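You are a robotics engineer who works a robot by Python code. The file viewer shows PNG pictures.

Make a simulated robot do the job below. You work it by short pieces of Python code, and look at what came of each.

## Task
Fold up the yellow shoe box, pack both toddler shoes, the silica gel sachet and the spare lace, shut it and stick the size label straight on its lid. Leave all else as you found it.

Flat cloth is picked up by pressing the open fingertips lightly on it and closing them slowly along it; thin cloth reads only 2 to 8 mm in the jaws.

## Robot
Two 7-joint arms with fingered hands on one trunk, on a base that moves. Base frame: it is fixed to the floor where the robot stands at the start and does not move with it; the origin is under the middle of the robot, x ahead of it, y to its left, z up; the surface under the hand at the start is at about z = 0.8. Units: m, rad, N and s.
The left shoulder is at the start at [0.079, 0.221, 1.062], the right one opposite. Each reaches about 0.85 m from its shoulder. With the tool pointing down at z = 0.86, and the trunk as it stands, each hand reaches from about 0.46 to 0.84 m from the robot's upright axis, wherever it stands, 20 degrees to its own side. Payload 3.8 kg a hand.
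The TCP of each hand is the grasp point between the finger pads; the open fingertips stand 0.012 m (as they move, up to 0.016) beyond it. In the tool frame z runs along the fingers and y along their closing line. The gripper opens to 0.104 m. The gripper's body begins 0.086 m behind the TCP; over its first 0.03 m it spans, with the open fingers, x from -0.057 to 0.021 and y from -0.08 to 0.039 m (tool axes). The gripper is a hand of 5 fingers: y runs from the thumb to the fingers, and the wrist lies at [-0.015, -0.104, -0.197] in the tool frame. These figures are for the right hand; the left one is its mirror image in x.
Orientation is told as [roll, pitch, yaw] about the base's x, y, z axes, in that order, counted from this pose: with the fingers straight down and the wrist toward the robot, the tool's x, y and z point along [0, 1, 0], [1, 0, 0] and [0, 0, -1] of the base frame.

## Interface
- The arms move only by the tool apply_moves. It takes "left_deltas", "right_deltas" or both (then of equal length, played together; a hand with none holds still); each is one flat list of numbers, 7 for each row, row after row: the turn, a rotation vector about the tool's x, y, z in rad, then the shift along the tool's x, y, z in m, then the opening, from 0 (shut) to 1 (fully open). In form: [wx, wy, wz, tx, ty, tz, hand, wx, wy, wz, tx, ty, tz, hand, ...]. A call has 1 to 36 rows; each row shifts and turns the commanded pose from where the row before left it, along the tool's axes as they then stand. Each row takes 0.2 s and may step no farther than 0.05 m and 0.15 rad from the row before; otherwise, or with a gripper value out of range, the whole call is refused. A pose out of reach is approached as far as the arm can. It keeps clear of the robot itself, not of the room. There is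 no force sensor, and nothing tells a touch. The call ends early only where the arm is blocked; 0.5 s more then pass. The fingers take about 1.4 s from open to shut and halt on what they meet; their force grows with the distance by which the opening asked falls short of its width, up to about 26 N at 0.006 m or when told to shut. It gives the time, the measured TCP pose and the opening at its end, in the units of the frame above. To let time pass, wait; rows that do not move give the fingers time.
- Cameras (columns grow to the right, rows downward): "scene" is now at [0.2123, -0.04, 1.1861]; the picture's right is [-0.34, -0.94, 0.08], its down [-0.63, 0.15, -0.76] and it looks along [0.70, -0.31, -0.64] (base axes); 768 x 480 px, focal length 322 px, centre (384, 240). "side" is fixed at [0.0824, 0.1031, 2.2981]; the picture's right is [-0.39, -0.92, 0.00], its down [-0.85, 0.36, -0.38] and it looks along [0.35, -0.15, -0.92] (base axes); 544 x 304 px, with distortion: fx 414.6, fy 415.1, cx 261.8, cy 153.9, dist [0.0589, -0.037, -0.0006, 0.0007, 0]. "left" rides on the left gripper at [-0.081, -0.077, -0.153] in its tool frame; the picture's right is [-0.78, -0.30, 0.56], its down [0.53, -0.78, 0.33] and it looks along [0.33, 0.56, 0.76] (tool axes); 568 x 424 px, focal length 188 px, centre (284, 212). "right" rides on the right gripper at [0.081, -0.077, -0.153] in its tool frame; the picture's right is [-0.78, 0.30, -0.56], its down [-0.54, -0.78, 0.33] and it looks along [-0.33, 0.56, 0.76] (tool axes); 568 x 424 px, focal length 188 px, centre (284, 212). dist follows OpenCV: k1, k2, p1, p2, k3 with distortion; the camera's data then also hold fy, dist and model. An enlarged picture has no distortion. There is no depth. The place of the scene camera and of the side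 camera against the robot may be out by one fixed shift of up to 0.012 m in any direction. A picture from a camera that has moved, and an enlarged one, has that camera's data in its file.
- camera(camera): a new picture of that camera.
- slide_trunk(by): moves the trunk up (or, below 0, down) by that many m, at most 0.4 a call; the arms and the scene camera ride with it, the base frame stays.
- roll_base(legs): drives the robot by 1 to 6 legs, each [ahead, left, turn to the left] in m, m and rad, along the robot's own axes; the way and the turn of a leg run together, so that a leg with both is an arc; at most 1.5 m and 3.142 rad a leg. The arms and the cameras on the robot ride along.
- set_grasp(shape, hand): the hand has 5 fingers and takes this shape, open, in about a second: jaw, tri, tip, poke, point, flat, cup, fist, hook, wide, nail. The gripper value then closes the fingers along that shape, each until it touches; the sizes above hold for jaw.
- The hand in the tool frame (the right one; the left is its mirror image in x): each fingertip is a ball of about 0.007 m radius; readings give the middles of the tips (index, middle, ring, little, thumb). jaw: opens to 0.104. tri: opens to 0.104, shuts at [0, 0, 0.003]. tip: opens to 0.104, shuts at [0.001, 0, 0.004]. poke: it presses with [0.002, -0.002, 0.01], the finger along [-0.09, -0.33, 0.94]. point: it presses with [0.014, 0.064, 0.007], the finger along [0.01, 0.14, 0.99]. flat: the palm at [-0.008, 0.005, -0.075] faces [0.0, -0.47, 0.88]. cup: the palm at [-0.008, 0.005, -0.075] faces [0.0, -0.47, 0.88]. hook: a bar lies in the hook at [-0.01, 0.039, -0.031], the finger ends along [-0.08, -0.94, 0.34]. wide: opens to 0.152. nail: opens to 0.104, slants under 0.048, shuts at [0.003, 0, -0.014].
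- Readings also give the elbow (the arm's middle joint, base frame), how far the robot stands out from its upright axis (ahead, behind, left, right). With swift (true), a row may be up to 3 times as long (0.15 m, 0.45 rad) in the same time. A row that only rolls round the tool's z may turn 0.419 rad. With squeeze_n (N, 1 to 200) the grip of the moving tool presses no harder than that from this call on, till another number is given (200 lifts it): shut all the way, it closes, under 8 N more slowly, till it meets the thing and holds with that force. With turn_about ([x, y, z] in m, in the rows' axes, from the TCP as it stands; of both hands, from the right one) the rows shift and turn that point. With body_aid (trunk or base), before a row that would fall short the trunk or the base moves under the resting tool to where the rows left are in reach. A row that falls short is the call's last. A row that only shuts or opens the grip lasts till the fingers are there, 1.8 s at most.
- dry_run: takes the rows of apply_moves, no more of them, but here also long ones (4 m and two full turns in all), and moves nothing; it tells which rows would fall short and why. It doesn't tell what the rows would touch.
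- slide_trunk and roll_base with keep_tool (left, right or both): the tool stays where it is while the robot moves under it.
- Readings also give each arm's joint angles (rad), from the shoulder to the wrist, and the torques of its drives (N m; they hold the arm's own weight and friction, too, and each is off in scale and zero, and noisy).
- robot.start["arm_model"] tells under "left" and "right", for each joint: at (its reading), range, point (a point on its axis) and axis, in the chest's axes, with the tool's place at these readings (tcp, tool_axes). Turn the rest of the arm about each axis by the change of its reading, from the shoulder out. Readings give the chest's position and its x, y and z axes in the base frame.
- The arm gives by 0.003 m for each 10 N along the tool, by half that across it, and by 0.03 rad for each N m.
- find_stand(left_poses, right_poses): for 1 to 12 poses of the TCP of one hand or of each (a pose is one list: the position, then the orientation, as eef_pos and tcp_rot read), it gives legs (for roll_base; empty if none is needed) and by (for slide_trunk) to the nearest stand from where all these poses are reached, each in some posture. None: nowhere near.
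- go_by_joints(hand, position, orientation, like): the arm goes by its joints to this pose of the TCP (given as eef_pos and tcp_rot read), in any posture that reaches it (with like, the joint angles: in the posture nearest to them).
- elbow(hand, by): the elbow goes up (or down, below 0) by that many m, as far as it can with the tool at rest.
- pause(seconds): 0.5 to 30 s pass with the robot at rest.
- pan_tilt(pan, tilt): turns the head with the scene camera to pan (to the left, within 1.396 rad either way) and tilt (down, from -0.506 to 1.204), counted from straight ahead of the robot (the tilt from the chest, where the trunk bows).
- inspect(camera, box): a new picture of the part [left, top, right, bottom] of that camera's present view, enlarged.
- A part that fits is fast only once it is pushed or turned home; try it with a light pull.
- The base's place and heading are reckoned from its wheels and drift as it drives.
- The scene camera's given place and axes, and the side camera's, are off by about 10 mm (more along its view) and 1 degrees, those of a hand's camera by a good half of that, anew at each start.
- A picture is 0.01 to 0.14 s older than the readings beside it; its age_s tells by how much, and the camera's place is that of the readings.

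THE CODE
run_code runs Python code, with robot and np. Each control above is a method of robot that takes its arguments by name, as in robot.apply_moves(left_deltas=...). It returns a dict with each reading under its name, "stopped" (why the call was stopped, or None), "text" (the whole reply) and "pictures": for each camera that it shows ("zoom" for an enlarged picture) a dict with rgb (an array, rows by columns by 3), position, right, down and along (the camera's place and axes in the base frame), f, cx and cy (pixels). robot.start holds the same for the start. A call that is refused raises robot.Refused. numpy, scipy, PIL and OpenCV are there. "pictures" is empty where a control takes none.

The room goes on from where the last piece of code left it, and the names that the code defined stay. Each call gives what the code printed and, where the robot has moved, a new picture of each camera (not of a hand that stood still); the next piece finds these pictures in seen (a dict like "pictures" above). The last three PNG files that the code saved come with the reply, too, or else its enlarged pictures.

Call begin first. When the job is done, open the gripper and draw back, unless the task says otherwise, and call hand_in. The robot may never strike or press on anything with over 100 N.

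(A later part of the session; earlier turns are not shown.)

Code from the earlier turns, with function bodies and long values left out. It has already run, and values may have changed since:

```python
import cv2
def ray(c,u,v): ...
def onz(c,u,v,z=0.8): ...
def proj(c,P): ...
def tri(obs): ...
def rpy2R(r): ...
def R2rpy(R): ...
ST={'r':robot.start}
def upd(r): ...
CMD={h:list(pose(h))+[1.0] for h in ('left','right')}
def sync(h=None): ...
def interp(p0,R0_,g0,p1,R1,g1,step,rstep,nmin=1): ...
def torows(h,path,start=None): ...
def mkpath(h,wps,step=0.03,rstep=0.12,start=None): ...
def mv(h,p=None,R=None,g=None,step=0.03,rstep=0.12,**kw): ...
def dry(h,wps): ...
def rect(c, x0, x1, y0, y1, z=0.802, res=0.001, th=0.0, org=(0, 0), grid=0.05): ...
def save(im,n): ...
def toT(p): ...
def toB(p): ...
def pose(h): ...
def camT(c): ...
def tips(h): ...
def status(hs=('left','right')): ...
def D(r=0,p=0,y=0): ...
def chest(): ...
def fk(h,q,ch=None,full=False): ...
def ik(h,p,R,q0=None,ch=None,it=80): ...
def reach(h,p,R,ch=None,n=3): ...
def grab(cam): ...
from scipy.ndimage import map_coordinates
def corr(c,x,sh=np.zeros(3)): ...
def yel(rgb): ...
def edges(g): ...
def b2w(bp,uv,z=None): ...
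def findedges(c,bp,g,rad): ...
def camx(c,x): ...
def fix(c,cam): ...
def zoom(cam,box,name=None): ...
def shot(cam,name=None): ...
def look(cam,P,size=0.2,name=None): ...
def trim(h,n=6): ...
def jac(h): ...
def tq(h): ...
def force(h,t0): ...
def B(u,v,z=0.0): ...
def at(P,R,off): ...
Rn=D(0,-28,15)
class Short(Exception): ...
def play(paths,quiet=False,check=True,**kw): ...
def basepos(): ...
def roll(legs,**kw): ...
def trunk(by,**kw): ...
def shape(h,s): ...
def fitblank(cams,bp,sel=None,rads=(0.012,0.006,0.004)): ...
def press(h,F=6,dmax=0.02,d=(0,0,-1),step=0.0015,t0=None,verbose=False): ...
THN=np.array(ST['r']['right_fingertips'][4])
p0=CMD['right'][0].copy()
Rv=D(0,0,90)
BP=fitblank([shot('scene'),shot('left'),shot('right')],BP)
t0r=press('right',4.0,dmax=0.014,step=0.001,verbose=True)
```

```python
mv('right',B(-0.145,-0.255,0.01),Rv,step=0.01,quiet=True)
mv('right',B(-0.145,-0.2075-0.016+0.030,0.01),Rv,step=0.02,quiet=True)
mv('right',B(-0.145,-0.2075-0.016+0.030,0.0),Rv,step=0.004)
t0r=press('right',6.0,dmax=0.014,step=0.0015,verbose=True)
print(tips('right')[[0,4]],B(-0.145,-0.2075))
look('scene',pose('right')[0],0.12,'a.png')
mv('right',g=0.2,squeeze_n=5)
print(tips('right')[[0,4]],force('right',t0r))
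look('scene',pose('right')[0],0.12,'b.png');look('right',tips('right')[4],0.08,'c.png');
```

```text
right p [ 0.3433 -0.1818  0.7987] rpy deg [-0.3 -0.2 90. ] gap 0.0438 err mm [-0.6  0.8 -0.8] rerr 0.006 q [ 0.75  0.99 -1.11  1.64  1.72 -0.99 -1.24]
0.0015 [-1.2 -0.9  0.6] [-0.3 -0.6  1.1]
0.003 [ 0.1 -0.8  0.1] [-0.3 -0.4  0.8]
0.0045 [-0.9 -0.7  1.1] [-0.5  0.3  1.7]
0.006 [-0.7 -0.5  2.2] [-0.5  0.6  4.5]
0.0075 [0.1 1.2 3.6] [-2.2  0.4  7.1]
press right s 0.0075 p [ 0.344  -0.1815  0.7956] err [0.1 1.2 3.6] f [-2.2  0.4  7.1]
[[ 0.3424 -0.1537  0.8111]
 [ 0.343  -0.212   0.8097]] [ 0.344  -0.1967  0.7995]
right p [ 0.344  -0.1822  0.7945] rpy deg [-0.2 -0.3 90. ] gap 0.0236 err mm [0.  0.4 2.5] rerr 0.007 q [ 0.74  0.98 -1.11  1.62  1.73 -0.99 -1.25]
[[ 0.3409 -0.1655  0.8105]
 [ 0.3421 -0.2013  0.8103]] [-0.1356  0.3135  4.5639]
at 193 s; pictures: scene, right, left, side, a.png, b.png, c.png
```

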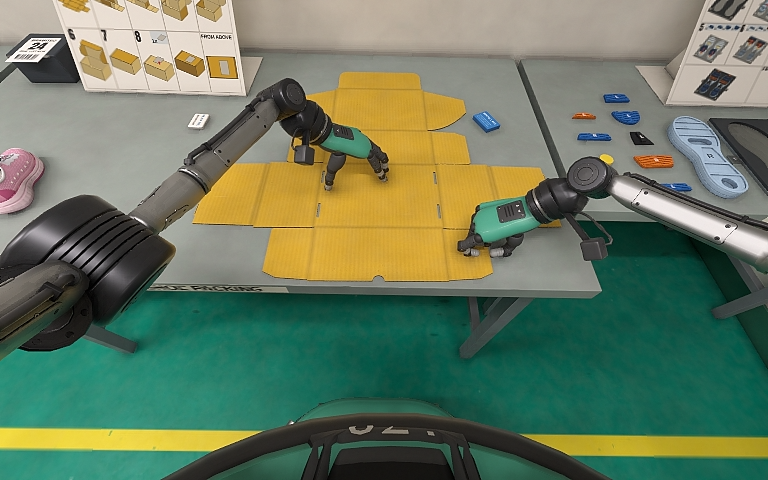

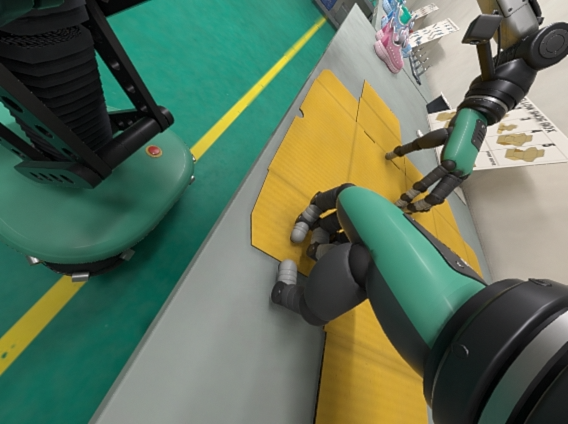

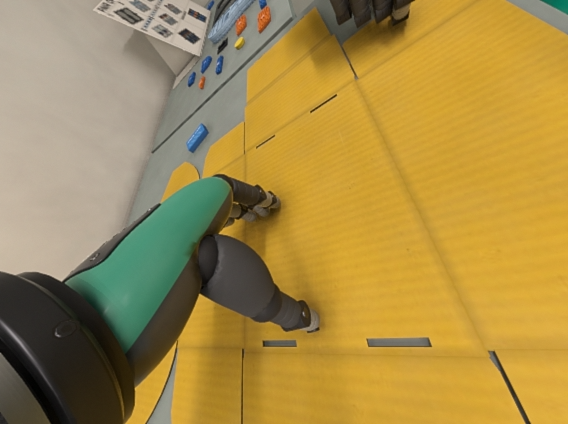

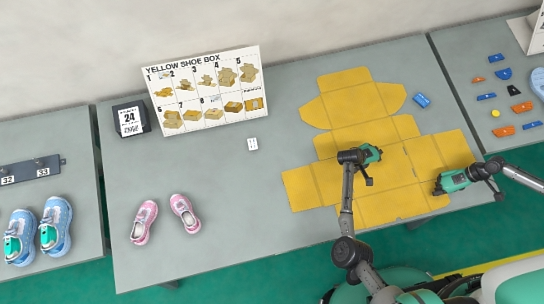

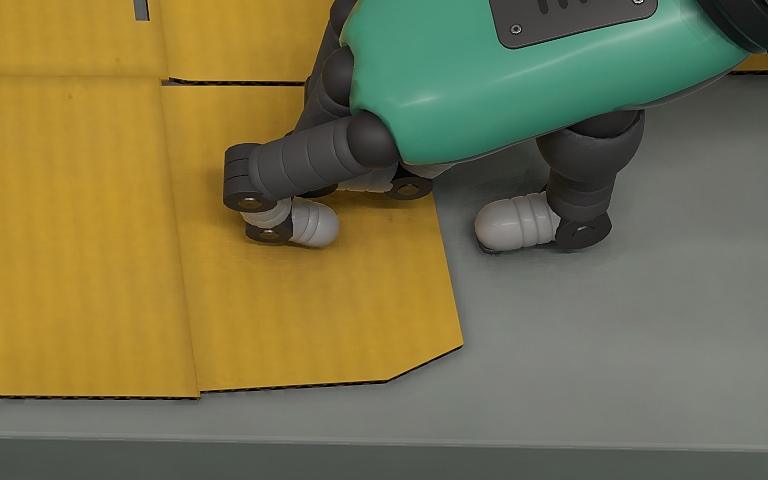

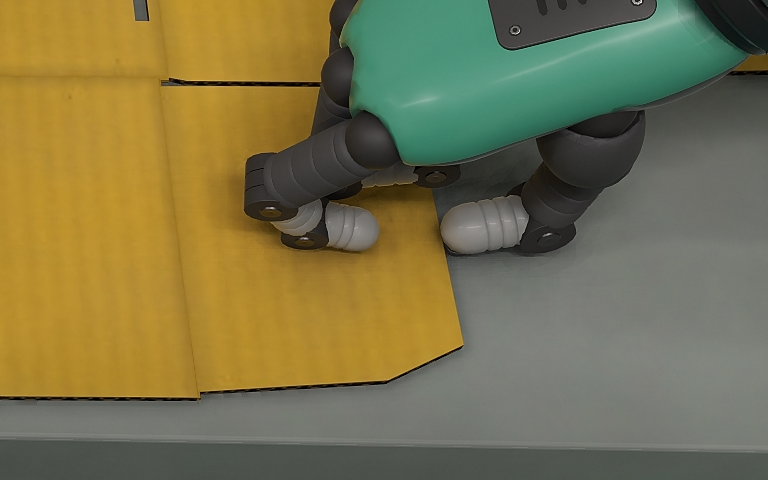

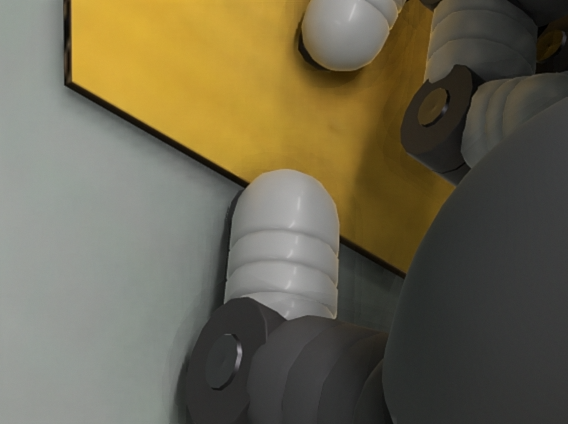

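```python
mv('right',g=0.0,squeeze_n=5)
print(tips('right')[[0,4]],force('right',t0r))
look('scene',pose('right')[0],0.12,'a.png');look('right',tips('right')[4],0.08,'b.png');
p0=CMD['right'][0].copy()
play({'right':mkpath('right',[(p0+[0,0,0.016],)],step=0.004)})
print(tips('right')[[0,4]],force('right',t0r))
look('scene',pose('right')[0],0.12,'c.png')
```

```text
right p [ 0.3445 -0.1818  0.7957] rpy deg [-0.3 -0.5 90. ] gap 0.014 err mm [0.6 0.9 3.7] rerr 0.01 q [ 0.74  0.98 -1.11  1.62  1.73 -0.99 -1.25]
[[ 0.3414 -0.1712  0.8095]
 [ 0.3425 -0.2009  0.8094]] [0.193  1.4854 6.8494]
right p [ 0.3431 -0.1819  0.8084] rpy deg [-0.2 -0.2 90. ] gap 0.0 err mm [-0.8  0.8  0.4] rerr 0.005 q [ 0.76  1.   -1.1   1.66  1.72 -1.   -1.22]
[[ 0.3378 -0.1811  0.8238]
 [ 0.3401 -0.193   0.8248]] [0.2014 0.4339 0.2597]
at 199 s; pictures: scene, right, side, a.png, b.png, c.png
```

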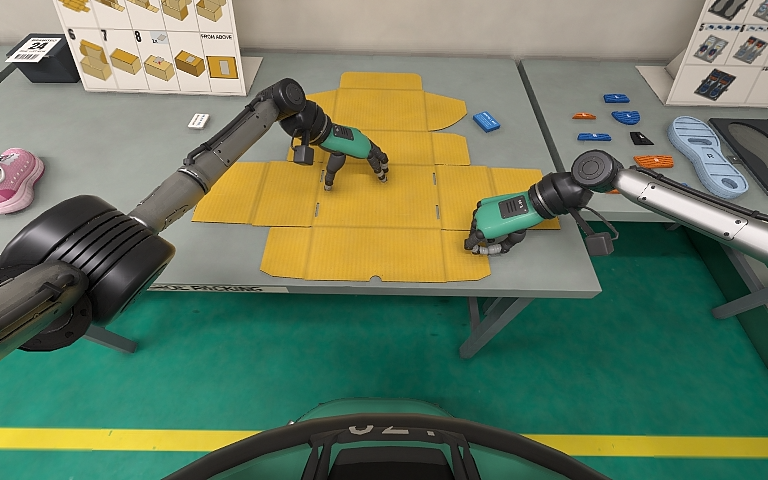

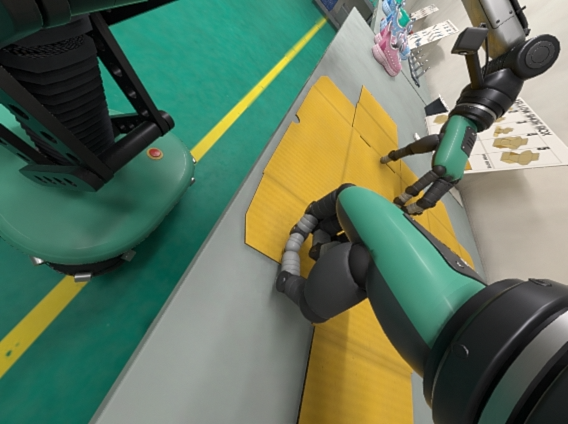

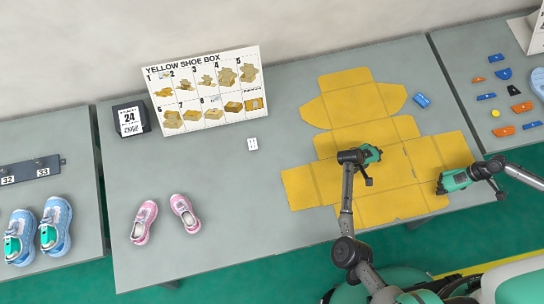

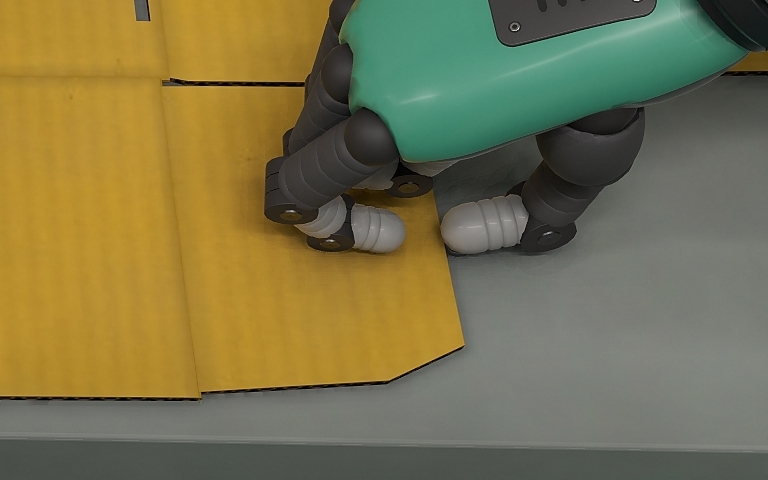

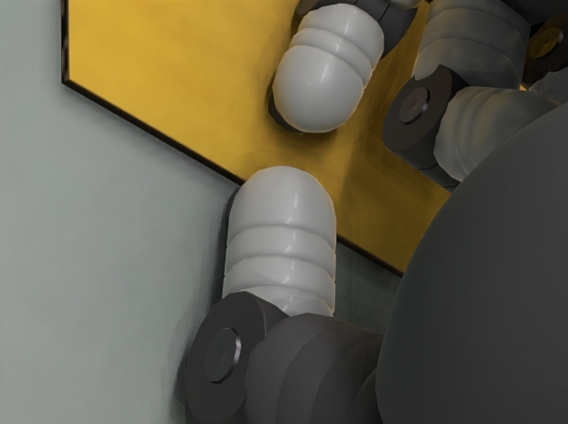

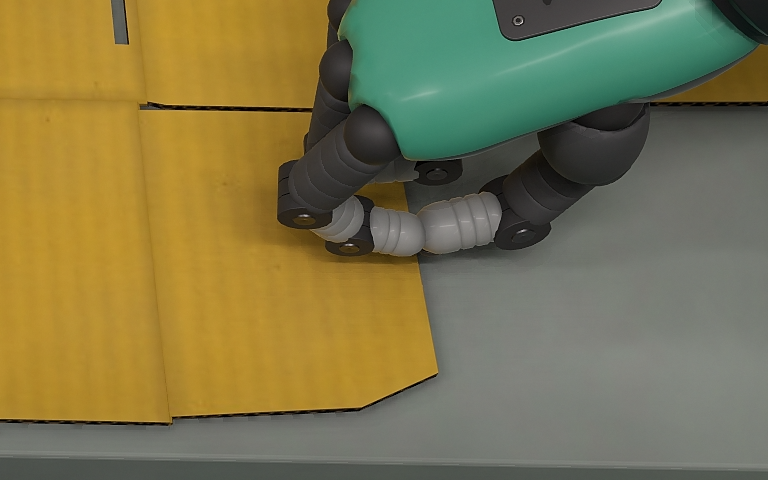

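```python
play({'right':mkpath('right',[(CMD['right'][0]+[0,0,0.05],None,0.42)]),'left':mkpath('left',[(CMD['left'][0]+[0,0,0.04],)])},squeeze_n=200)
BP=fitblank([shot('scene'),shot('left'),shot('right')],BP)
shape('right','tip'); shape('left','tip')
play({'right':mkpath('right',[(B(0.02,-0.09,0.04),D(0,0,45),0.0)]),'left':mkpath('left',[(B(0.02,0.09,0.04),D(0,0,-45),0.0)])})
upd(robot.pause(seconds=1.5))
print(tips('left')[[0,4]],tips('right')[[0,4]])
```

```text
right p [ 0.3443 -0.1818  0.8576] rpy deg [-0.1 -0.1 90. ] gap 0.0404 err mm [ 0.4  0.9 -0.4] rerr 0.002 q [ 0.8   1.06 -1.06  1.76  1.74 -1.07 -1.13]
left p [0.512  0.0625 0.8473] rpy deg [  0.2   0.2 -75.3] gap 0.097 err mm [0.9 0.6 1.3] rerr 0.008 q [ 0.92  0.26 -0.74  1.    1.2  -1.21 -0.98]
blank [ 0.4879  0.0135 -0.01    0.8012] n 86 rms 0.6075090220284664
right p [ 0.5058 -0.0774  0.8399] rpy deg [ 0.1 -0.1 44.8] gap 0.0069 err mm [-1.2 -0.8  0.4] rerr 0.005 q [ 0.99  0.56 -1.16  1.34  1.12 -0.84 -0.12]
left p [0.509  0.1044 0.841 ] rpy deg [  0.1  -0.2 -45.1] gap 0.0211 err mm [0.1 1.  1.5] rerr 0.005 q [ 0.72  0.42 -0.69  1.35  0.9  -1.05 -0.33]
[[0.5085 0.1013 0.8377]
 [0.508  0.11   0.8386]] [[ 0.5055 -0.0738  0.8354]
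 [ 0.5034 -0.0837  0.8366]]
at 211 s; pictures: scene, right, left, side
```

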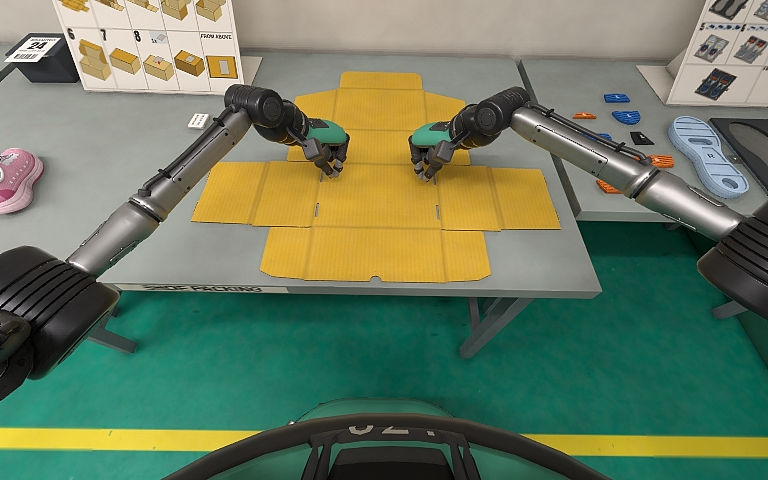

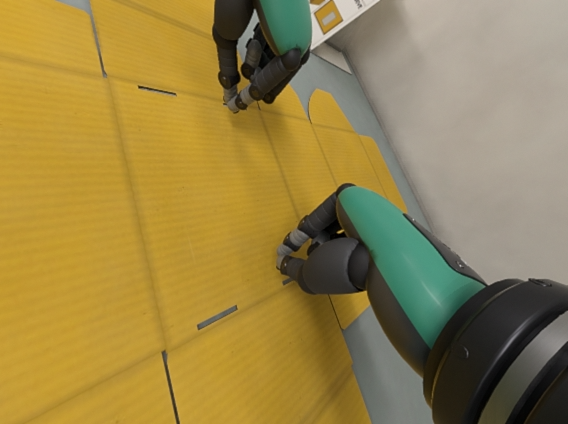

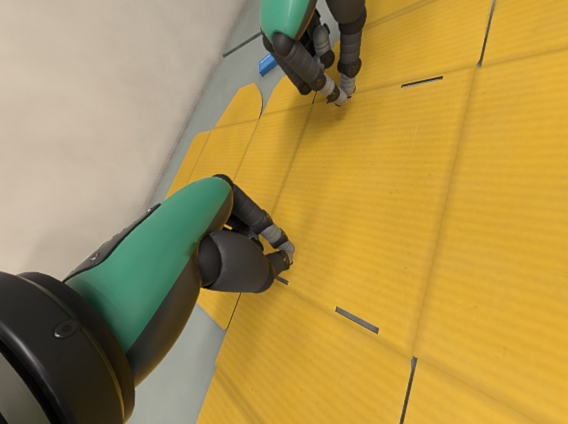

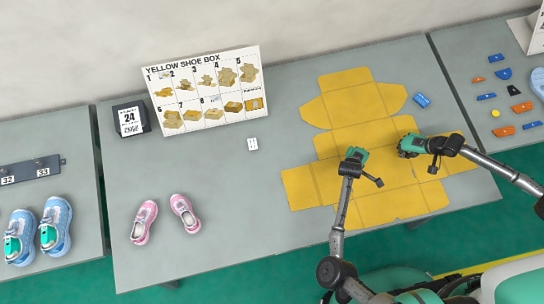

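```python
play({'right':mkpath('right',[(B(0.02,-0.09,0.019),)],step=0.01),'left':mkpath('left',[(B(0.02,0.09,0.019),)],step=0.01)})
t0r=press('right',3.5,dmax=0.012); t0l=press('left',3.5,dmax=0.012)
play({'right':mkpath('right',[(CMD['right'][0]+[-0.055,0,0],)],step=0.005),'left':mkpath('left',[(CMD['left'][0]+[-0.057,0,0],)],step=0.0052)})
print(force('right',t0r),force('left',t0l))
mv('right',CMD['right'][0]+[0,0,0.05])
bp=BP.copy(); bp[0]-=0.055
BP=fitblank([shot('scene'),shot('left'),shot('right')],bp,rads=(0.02,0.012,0.006,0.004))
```

```text
right p [ 0.5067 -0.0762  0.8196] rpy deg [ 0.1  0.  44.9] gap 0.0002 err mm [-0.3  0.4  1.1] rerr 0.002 q [ 0.98  0.55 -1.19  1.3   1.13 -0.78 -0.14]
left p [0.5075 0.1028 0.8194] rpy deg [  0.1  -0.2 -45.1] gap 0.0 err mm [-1.3 -0.6  0.9] rerr 0.005 q [ 0.71  0.4  -0.7   1.3   0.89 -1.   -0.36]
press right s 0.0105 p [ 0.507  -0.0759  0.8109] err [-0.1  0.8  2.9] f [-0.1  0.6  4.1]
press left s 0.0105 p [0.5086 0.1032 0.8125] err [-0.3 -0.2  4.5] f [0.7 0.3 5.3]
right p [ 0.452  -0.0769  0.8094] rpy deg [ 0.1 -0.2 44.9] gap 0.0002 err mm [-0.  -0.2  1.4] rerr 0.004 q [ 0.88  0.67 -1.2   1.54  0.99 -0.78  0.02]
left p [0.4526 0.1033 0.8138] rpy deg [  0.5  -0.7 -45.1] gap 0.0 err mm [ 0.7 -0.   5.8] rerr 0.015 q [ 0.56  0.53 -0.71  1.57  0.84 -0.99 -0.22]
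[-0.5373 -0.0843  1.8635] [ 3.1759 -1.901   5.0152]
right p [ 0.4527 -0.0777  0.8601] rpy deg [ 0.1 -0.2 44.9] gap 0.0002 err mm [ 0.7 -1.   2.1] rerr 0.004 q [ 0.93  0.71 -1.16  1.65  1.02 -0.88  0.06]
numpy/_core/_methods.py:222: RuntimeWarning: Degrees of freedom <= 0 for slice
  ret = _var(a, axis=axis, dtype=dtype, out=out, ddof=ddof,
numpy/_core/_methods.py:180: RuntimeWarning: invalid value encountered in divide
  arrmean = um.true_divide(arrmean, div, out=arrmean,
numpy/_core/_methods.py:214: RuntimeWarning: invalid value encountered in scalar divide
  ret = ret.dtype.type(ret / rcount)
blank [ 1.5698 -0.0044 -0.0161  0.8012] n 0 rms nan
at 230 s; pictures: scene, right, left, side
```

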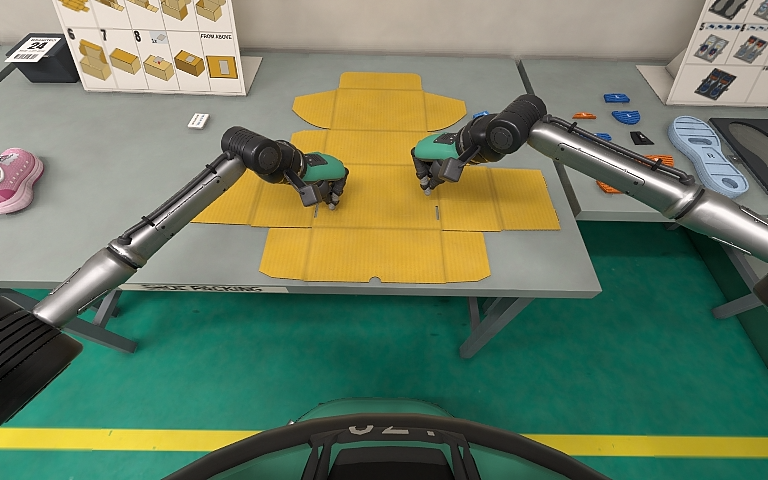

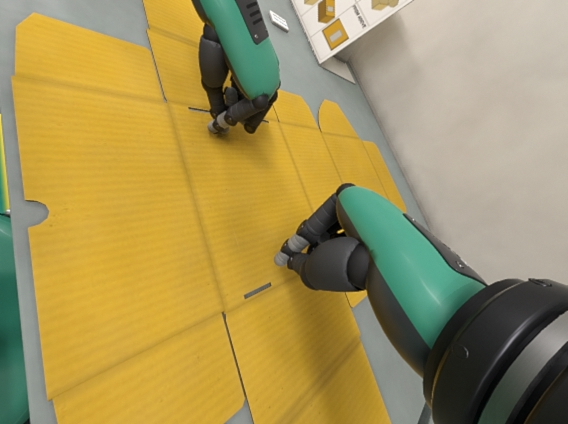

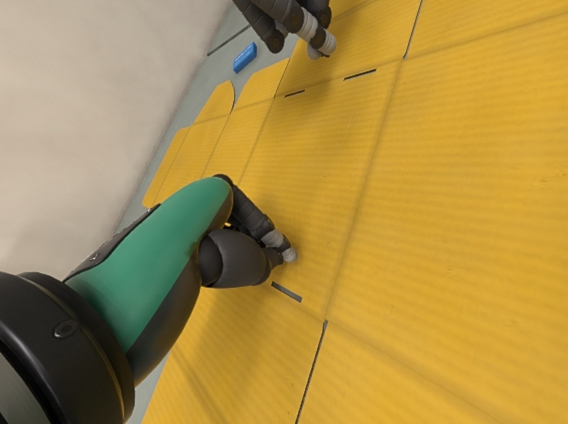

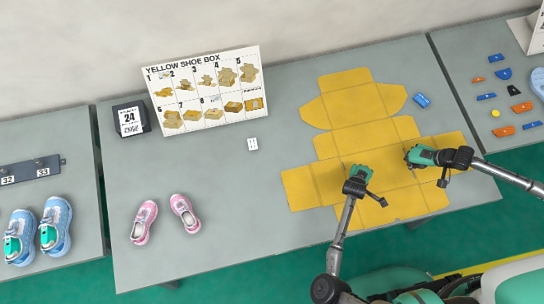

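```python
mv('left',CMD['left'][0]+[0,0,0.05])
BP=fitblank([shot('scene'),shot('left'),shot('right')],[0.4879,0.0135,-0.01,0.8012])
Rr=D(0,-12,0)
play({'right':mkpath('right',[(B(0.105,-0.30,0.05),Rr)]),'left':mkpath('left',[(B(0.105,0.30,0.05),Rr)])})
play({'right':mkpath('right',[(B(0.105,-0.30,0.018),)],step=0.01),'left':mkpath('left',[(B(0.105,0.30,0.018),)],step=0.01)})
t0r=press('right',2.0,dmax=0.012,step=0.001); t0l=press('left',2.0,dmax=0.012,step=0.001)
print(tips('left')[[0,4]],tips('right')[[0,4]])
```

```text
left p [0.4493 0.1047 0.8597] rpy deg [  0.1  -0.1 -45.1] gap 0.0 err mm [-2.5  1.4  1.7] rerr 0.004 q [ 0.6   0.56 -0.69  1.67  0.86 -1.1  -0.17]
blank [ 0.4858  0.0143 -0.0092  0.8012] n 95 rms 0.5774004472914331
right p [ 0.5881 -0.2835  0.8482] rpy deg [  0.1 -12.1  -0.2] gap 0.0002 err mm [ 0.   3.2 -1.3] rerr 0.003 q [ 0.84  0.74 -0.94  1.27  0.56 -0.67  0.64]
left p [0.592 0.314 0.851] rpy deg [  0.3 -12.    0. ] gap 0.0 err mm [-1.5  0.7  1.5] rerr 0.005 q [ 0.63  0.54 -0.43  1.24  0.48 -0.79  0.24]
right p [ 0.589  -0.2865  0.8177] rpy deg [ -0.1 -12.1  -0.2] gap 0.0002 err mm [0.9 0.2 0.2] rerr 0.004 q [ 0.84  0.71 -0.98  1.19  0.55 -0.6   0.65]
left p [0.5917 0.3123 0.8188] rpy deg [  0.3 -12.   -0.1] gap 0.0 err mm [-1.9 -1.   1.3] rerr 0.005 q [ 0.62  0.51 -0.44  1.15  0.47 -0.7   0.22]
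press right s 0.01 p [ 0.5884 -0.287   0.8099] err [ 0.3 -0.3  2.4] f [-0.4  0.2  3.1]
press left s 0.01 p [0.592  0.3141 0.809 ] err [-1.6  0.8  1.5] f [-1.3 -0.2  2.3]
[[0.5872 0.3114 0.8061]
 [0.5952 0.321  0.8099]] [[ 0.5833 -0.2841  0.8078]
 [ 0.5889 -0.294   0.8107]]
at 250 s; pictures: scene, right, left, side
```

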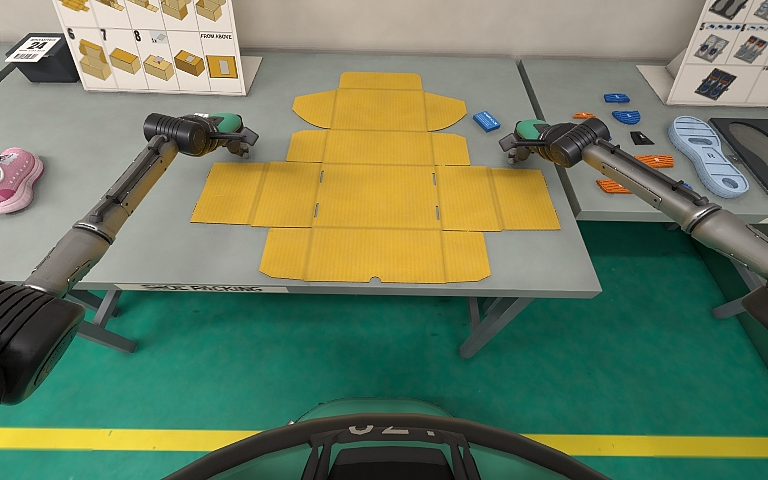

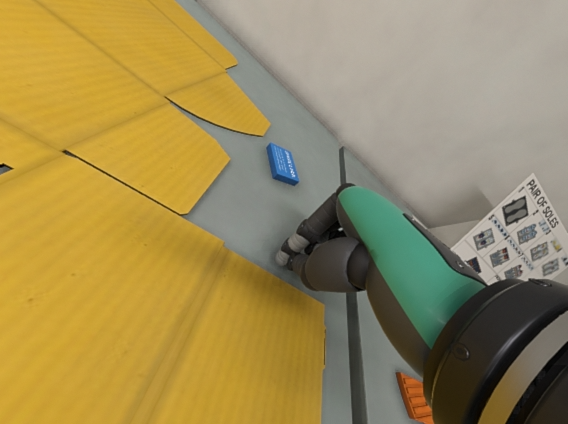

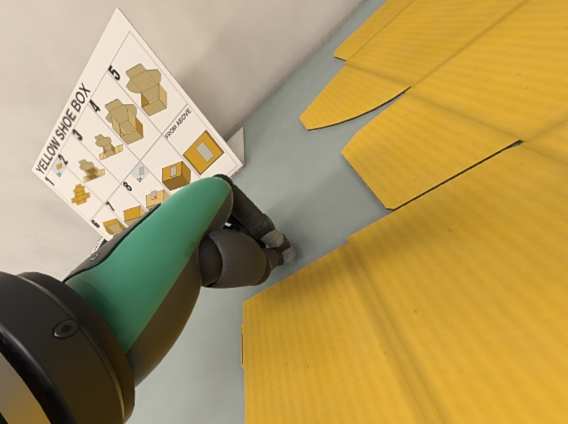

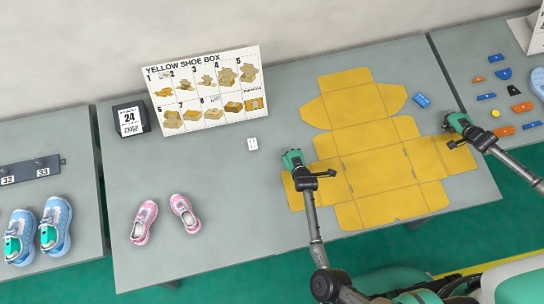

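```python
play({'right':mkpath('right',[(CMD['right'][0]+[-0.064,0,0],)],step=0.064/14),'left':mkpath('left',[(CMD['left'][0]+[-0.068,0,0],)],step=0.068/14)})
print(force('right',t0r),force('left',t0l))
print(tips('left')[[0,4]],tips('right')[[0,4]])
```

```text
right p [ 0.524  -0.2865  0.8089] rpy deg [ -0.1 -12.2  -0.2] gap 0.0002 err mm [-0.1  0.2  1.4] rerr 0.005 q [ 0.64  0.87 -0.91  1.49  0.39 -0.65  0.84]
left p [0.5223 0.3135 0.8099] rpy deg [  0.3 -12.    0. ] gap 0.0 err mm [-3.3  0.3  2.4] rerr 0.005 q [ 0.35  0.62 -0.36  1.48  0.4  -0.75  0.35]
[2.6321 1.1544 0.7131] [ 1.3769 -0.4723  1.1603]
[[0.513  0.309  0.8089]
 [0.5266 0.3203 0.8114]] [[ 0.519  -0.2836  0.8068]
 [ 0.5245 -0.2935  0.8097]]
at 256 s; pictures: scene, right, left, side
```

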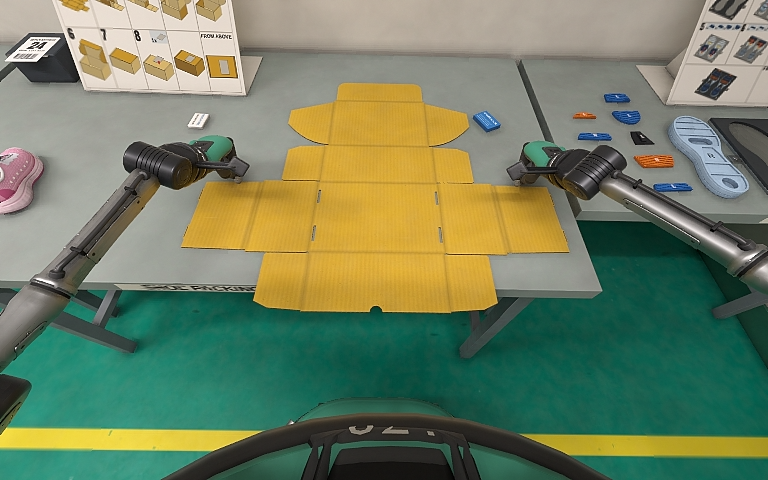

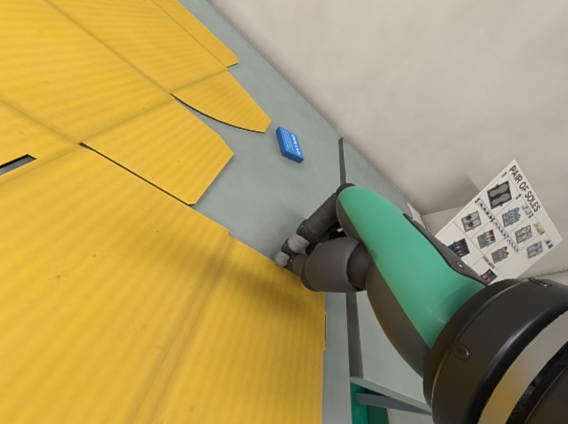

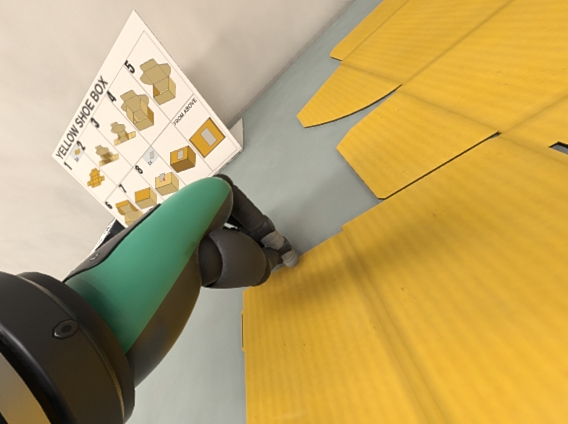

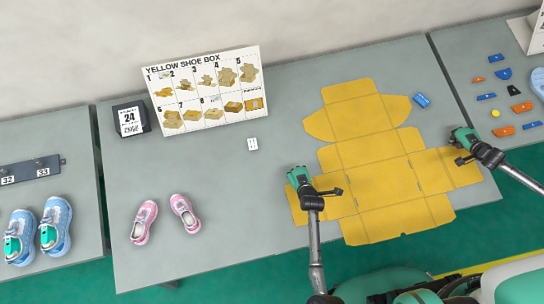

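```python
ZT=0.7997
HG={'F':('base',(-0.0865,0),(-1,0)),'K':('base',(0.0865,0),(1,0)),'L':('K',(0.2016,0),(1,0)),'T':('L',(0.371,0),(1,0))}
PL={'base':[(-.0865,-.128),(-.0865,.128),(.0865,.128),(.0865,-.128)],'F':[(-.0865,-.125),(-.2016,-.125),(-.2016,.125),(-.0865,.125)],
 'K':[(.0865,-.125),(.2016,-.125),(.2016,.125),(.0865,.125)],'L':[(.2016,-.1175),(.371,-.1175),(.371,.1175),(.2016,.1175)],
 'T':[(.371,-.1125),(.43,-.1125),(.445,-.106),(.4516,-.092),(.4516,.092),(.445,.106),(.43,.1125),(.371,.1125)]}
for s,n in ((1,'l'),(-1,'r')):
    HG['F'+n]=('F',(0,s*.125),(0,s)); HG['K'+n]=('K',(0,s*.125),(0,s)); HG['W'+n]=('L',(0,s*.1175),(0,s))
    HG['S'+n]=('base',(0,s*.128),(0,s)); HG['R'+n]=('S'+n,(0,s*.244),(0,s)); HG['I'+n]=('R'+n,(0,s*.250),(0,s))
    ear=[(.0895,.125),(.0895,.204),(.093,.2075),(.184,.2075),(.196,.183),(.2,.125)]
    PL['F'+n]=[(-u,s*v) for u,v in ear]; PL['K'+n]=[(u,s*v) for u,v in ear]
    PL['W'+n]=[(u,s*v) for u,v in [(.204,.1175),(.207,.14),(.216,.16),(.23,.18),(.248,.2),(.275,.223),(.327,.223),(.364,.1175)]]
    PL['S'+n]=[(-.088,s*.128),(-.088,s*.244),(.088,s*.244),(.088,s*.128)]
    PL['R'+n]=[(-.084,s*.244),(-.084,s*.25),(.084,s*.25),(.084,s*.244)]
    PL['I'+n]=[(-.084,s*.25),(-.081,s*.3636),(.081,s*.3636),(.084,s*.25)]
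ANG={k:0.0 for k in HG}
def PT(pan,u,v,w=0.0,ang=None,bp=None):
    a=dict(ANG); a.update(ang or {}); bp=BP if bp is None else bp
    p=np.array([u,v,w],float)
    while pan!='base':
        par,o,d=HG[pan]; o=np.array([o[0],o[1],0]); ax=np.cross([d[0],d[1],0],[0,0,1])
        p=o+cv2.Rodrigues(ax*np.radians(float(a[pan])))[0]@(p-o); pan=par
    q=b2w(bp,p[:2],ZT+0.0009+p[2])[0]; return q
def B(u,v,z=0.0): return b2w(BP,[u,v],ZT+z)[0]
def overlay(c,name=None,ang=None,pans=None):
    im=c['rgb'].copy()
    for k in (pans or PL):
        W=np.array([PT(k,u,v,0,ang) for u,v in PL[k]])
        if ((W-c['position'])@c['along']).min()<0.02: continue
        cv2.polylines(im,[np.round((proj(c,W)-0.5)*16).astype(np.int32)],True,(255,0,0),1,cv2.LINE_AA,4)
    if name: save(im,name)
    return im
play({'right':mkpath('right',[(CMD['right'][0]+[0.004,0,0.01],),(CMD['right'][0]+[0,0,0.08],None,0.6)]),'left':mkpath('left',[(CMD['left'][0]+[0.004,0,0.01],),(CMD['left'][0]+[0,0,0.08],None,0.6)])})
shape('left','jaw'); shape('right','nail')
roll([[-0.05,0,0]])
bp=BP.copy(); bp[0]=0.431; bp[2]=0
BP=fitblank([shot('scene'),shot('left'),shot('right')],bp,sel=lambda u,v:u>-0.1)
mv('left',B(0.025,0.045,0.04),D(0,0,-75)); mv('left',B(0.025,0.045,0.02),step=0.01)
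t0l=press('left',6)
play({'right':mkpath('right',[([0.40,-0.2,0.9],D(0,-15,15),0.6),(at(B(-0.2016-0.025,-0.05,0.04),Rn,THN),Rn),(at(B(-0.2016-0.025,-0.05,-0.018),Rn,THN),Rn,None,0.015)])})
print(tips('right')[[0,4]],ST['r']['right_fingertips'])
overlay(shot('right'),'a.png');
```

```text
right p [ 0.5217 -0.289   0.8898] rpy deg [ -0.1 -12.1  -0.2] gap 0.0398 err mm [-2.4 -2.3  2.3] rerr 0.004 q [ 0.74  0.99 -0.9   1.67  0.54 -0.8   0.8 ]
left p [0.5228 0.3137 0.8875] rpy deg [  0.3 -12.    0. ] gap 0.0299 err mm [-2.8  0.4  0. ] rerr 0.005 q [ 0.4   0.71 -0.34  1.66  0.48 -0.94  0.39]
base [-0.1173  0.0052 -0.0029] None
blank [0.427  0.0127 0.0055 0.8012] n 77 rms 0.26774557301236734
left p [0.4512 0.0572 0.8401] rpy deg [  0.5   0.  -75.2] gap 0.0958 err mm [-0.5 -0.7  0.4] rerr 0.009 q [ 0.89  0.29 -0.78  1.06  1.22 -1.18 -0.95]
left p [0.4502 0.0564 0.8208] rpy deg [  0.3   0.1 -75.2] gap 0.0958 err mm [-1.5 -1.4  1.1] rerr 0.006 q [ 0.88  0.27 -0.78  1.01  1.22 -1.15 -0.99]
press left s 0.015 p [0.4518 0.0566 0.8135] err [ 0.1 -1.3  8.8] f [-1.2 -1.3  8.7]
right p [ 0.234  -0.03    0.7959] rpy deg [  0.1 -27.9  15.1] gap 0.0623 err mm [-2.1 -1.   0.2] rerr 0.003 q [ 0.08  0.71 -1.12  2.08 -0.81 -0.92  1.39]
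[[ 0.2647 -0.0215  0.816 ]
 [ 0.1989 -0.039   0.7809]] [[0.0002, 0.0375, -0.0029], [-0.0086, -0.0039, -0.0468], [-0.0254, -0.0074, -0.0558], [-0.0374, -0.0082, -0.0617], [0.0004, -0.0391, -0.0037]]
at 281 s; pictures: scene, right, left, side, a.png
```

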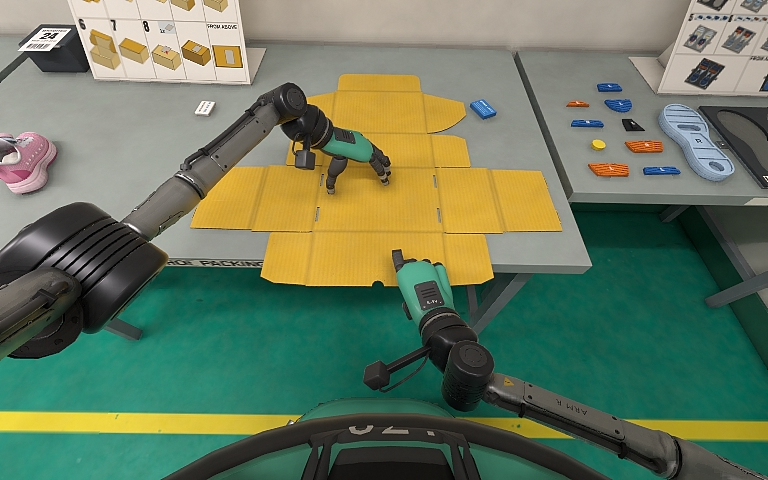

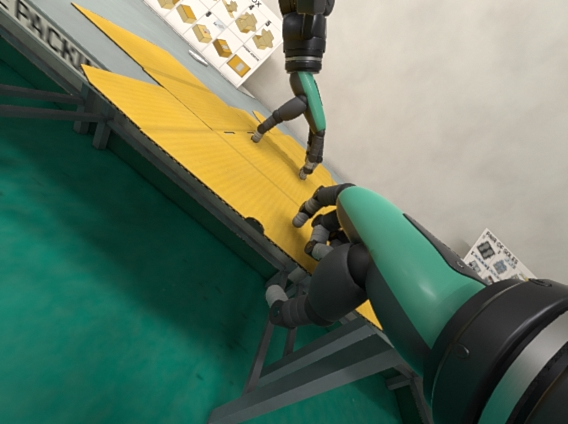

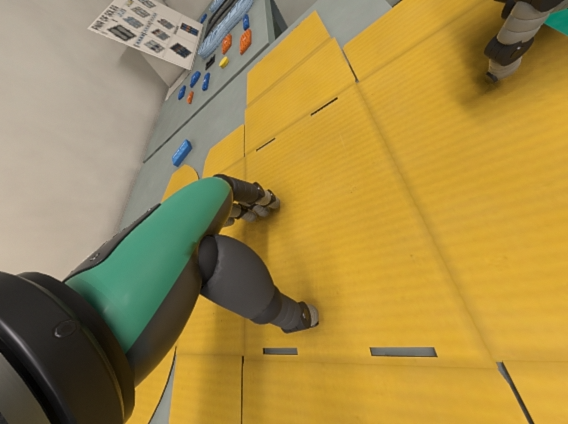

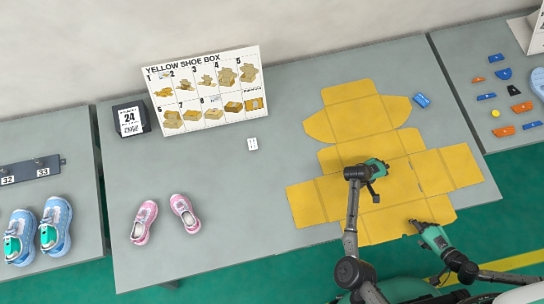

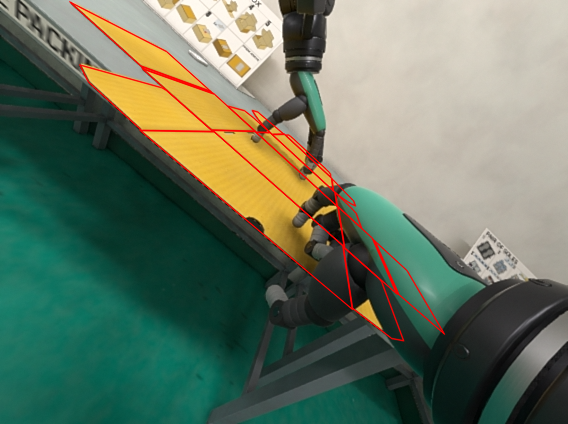

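```python
def armto(h,pts,R,off,step=0.012,**kw):
    Rs=R if isinstance(R,list) else [R]*len(pts)
    return play({h:mkpath(h,[(at(p,Q,off),Q) for p,Q in zip(pts,Rs)],step=step)},**kw)
def Fp(th,r=0.102,v=-0.08,w=-0.009): return PT('F',-0.0865-r,v,w,{'F':th})
armto('right',[B(-0.2016-0.025,-0.08,-0.018),B(-0.0865-0.103,-0.08,-0.016)],Rn,THN)
t0r=tq('right')
for th in (0,5,10,20,30,45,60):
    armto('right',[Fp(th)],Rn,THN,step=0.008,quiet=True)
    print(th,np.round(force('right',t0r),1),np.round((pose('right')[0]-CMD['right'][0])*1000,1),np.round(force('left',t0l),1))
overlay(shot('right'),'a.png',{'F':60});overlay(shot('scene'),'b.png',{'F':60});
```

```text
right p [ 0.2717 -0.0596  0.8011] rpy deg [  0.1 -27.9  15.1] gap 0.0623 err mm [-1.7 -0.9  3.4] rerr 0.003 q [ 0.15  0.78 -1.06  2.07 -0.69 -0.84  1.4 ]
0 [ 0.6  0.9 -2.4] [-1.5 -0.5  1.4] [-1.2 -0.5  9.2]
5 [ 1.8  1.  -2.7] [-0.5 -1.2 -1.1] [-1.5 -0.5  9.1]
10 [ 1.5  1.1 -2.9] [-0.3 -0.8 -0.3] [-1.4 -0.6  8.5]
20 [ 0.9  0.9 -3.2] [-0.1 -1.3 -0.1] [-1.2 -0.9  9.6]
30 [-0.6 -1.1 -3.4] [-2.7 -1.5  1. ] [-1.  -0.8 10.5]
45 [-0.9 -1.5 -3.5] [-1.6  0.  -0.1] [-0.6 -1.2 10.8]
60 [-4.4 -2.2 -1.7] [-1.  -1.3  0.4] [-0.8 -1.2  9.9]
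at 294 s; pictures: scene, right, side, a.png, b.png
```

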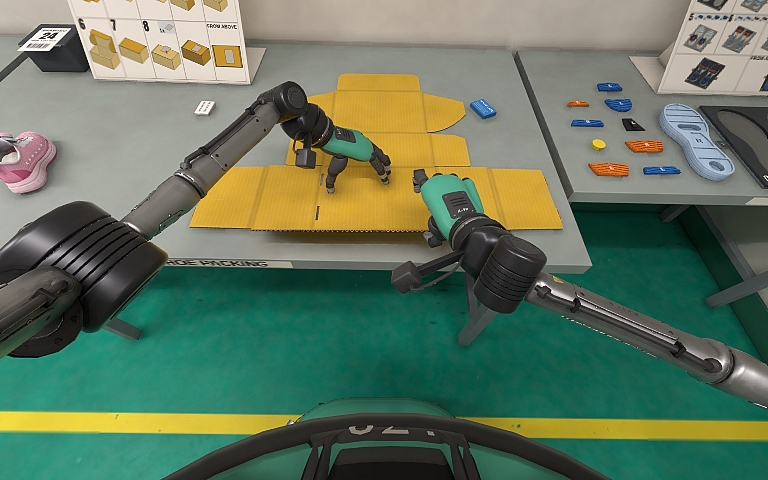

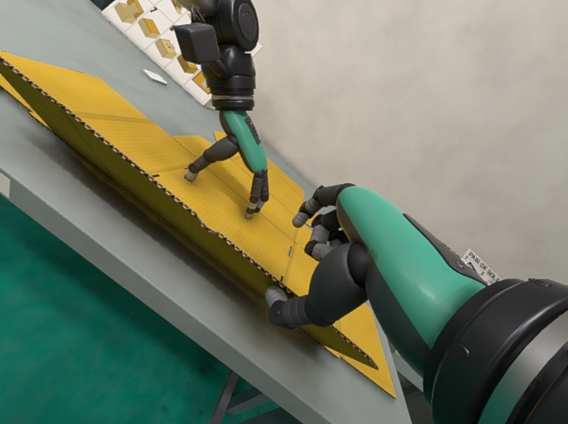

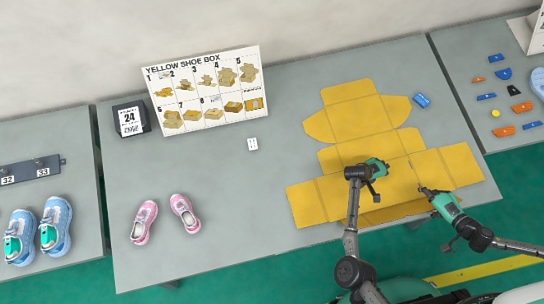

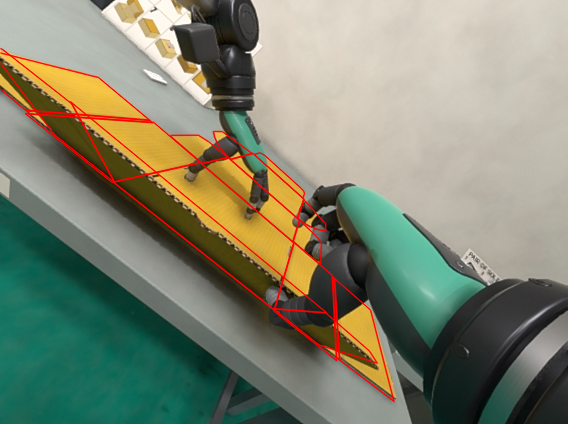

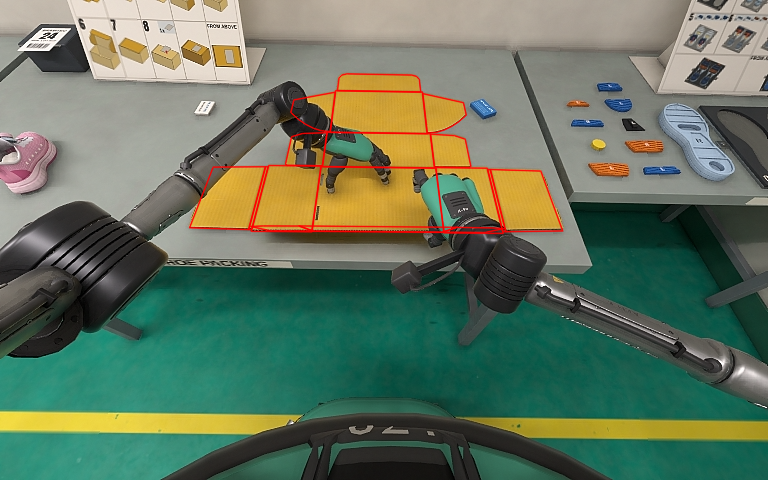

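```python
def gradimg(c):
    if 'gx' not in c:
        f=cv2.GaussianBlur(c['rgb'].astype(np.float32),(0,0),0.8)
        c['gx']=cv2.Sobel(f,cv2.CV_32F,1,0)/8; c['gy']=cv2.Sobel(f,cv2.CV_32F,0,1)/8
    return c['gx'],c['gy']
def escore(cams,pans,ang,bp=None):
    s=0
    for c in cams:
        gx,gy=gradimg(c)
        for k in pans:
            W=np.array([PT(k,u,v,0,ang,bp) for u,v in PL[k]])
            for a,b in zip(W,np.roll(W,-1,0)):
                n=max(2,int(np.linalg.norm(a-b)/0.004)); Q=a+np.outer((np.arange(n)+.5)/n,b-a)
                Q=Q[((Q-c['position'])@c['along'])>0.03]
                if len(Q)<2: continue
                px=proj(c,Q)-0.5; t=px[-1]-px[0]; t/=np.linalg.norm(t)+1e-9
                g=np.stack([map_coordinates(gx[...,i],[px[:,1],px[:,0]],order=1)*t[1]-map_coordinates(gy[...,i],[px[:,1],px[:,0]],order=1)*t[0] for i in range(3)],1)
                s+=np.minimum(np.linalg.norm(g,axis=1),20).sum()
    return s
def fitang(cams,key,pans,lo,hi,step=1.0):
    A=np.arange(lo,hi+1e-6,step); S_=np.array([escore(cams,pans,{key:a}) for a in A]); k=S_.argmax()
    print(key,'=',A[k],'score',round(S_[k]),'median',round(np.median(S_))); ANG[key]=float(A[k]); return A[k]
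armto('right',[Fp(t) for t in (45,30,15,5)],Rn,THN,quiet=True)
upd(robot.pause(seconds=1))
cs=[shot('scene'),shot('right'),shot('left')]
fitang(cs,'F',['F','Fl','Fr'],0,70)
overlay(cs[1],'a.png');
```

```text
F = 23.0 score 7820 median 4718
at 301 s; pictures: scene, right, side, a.png
```

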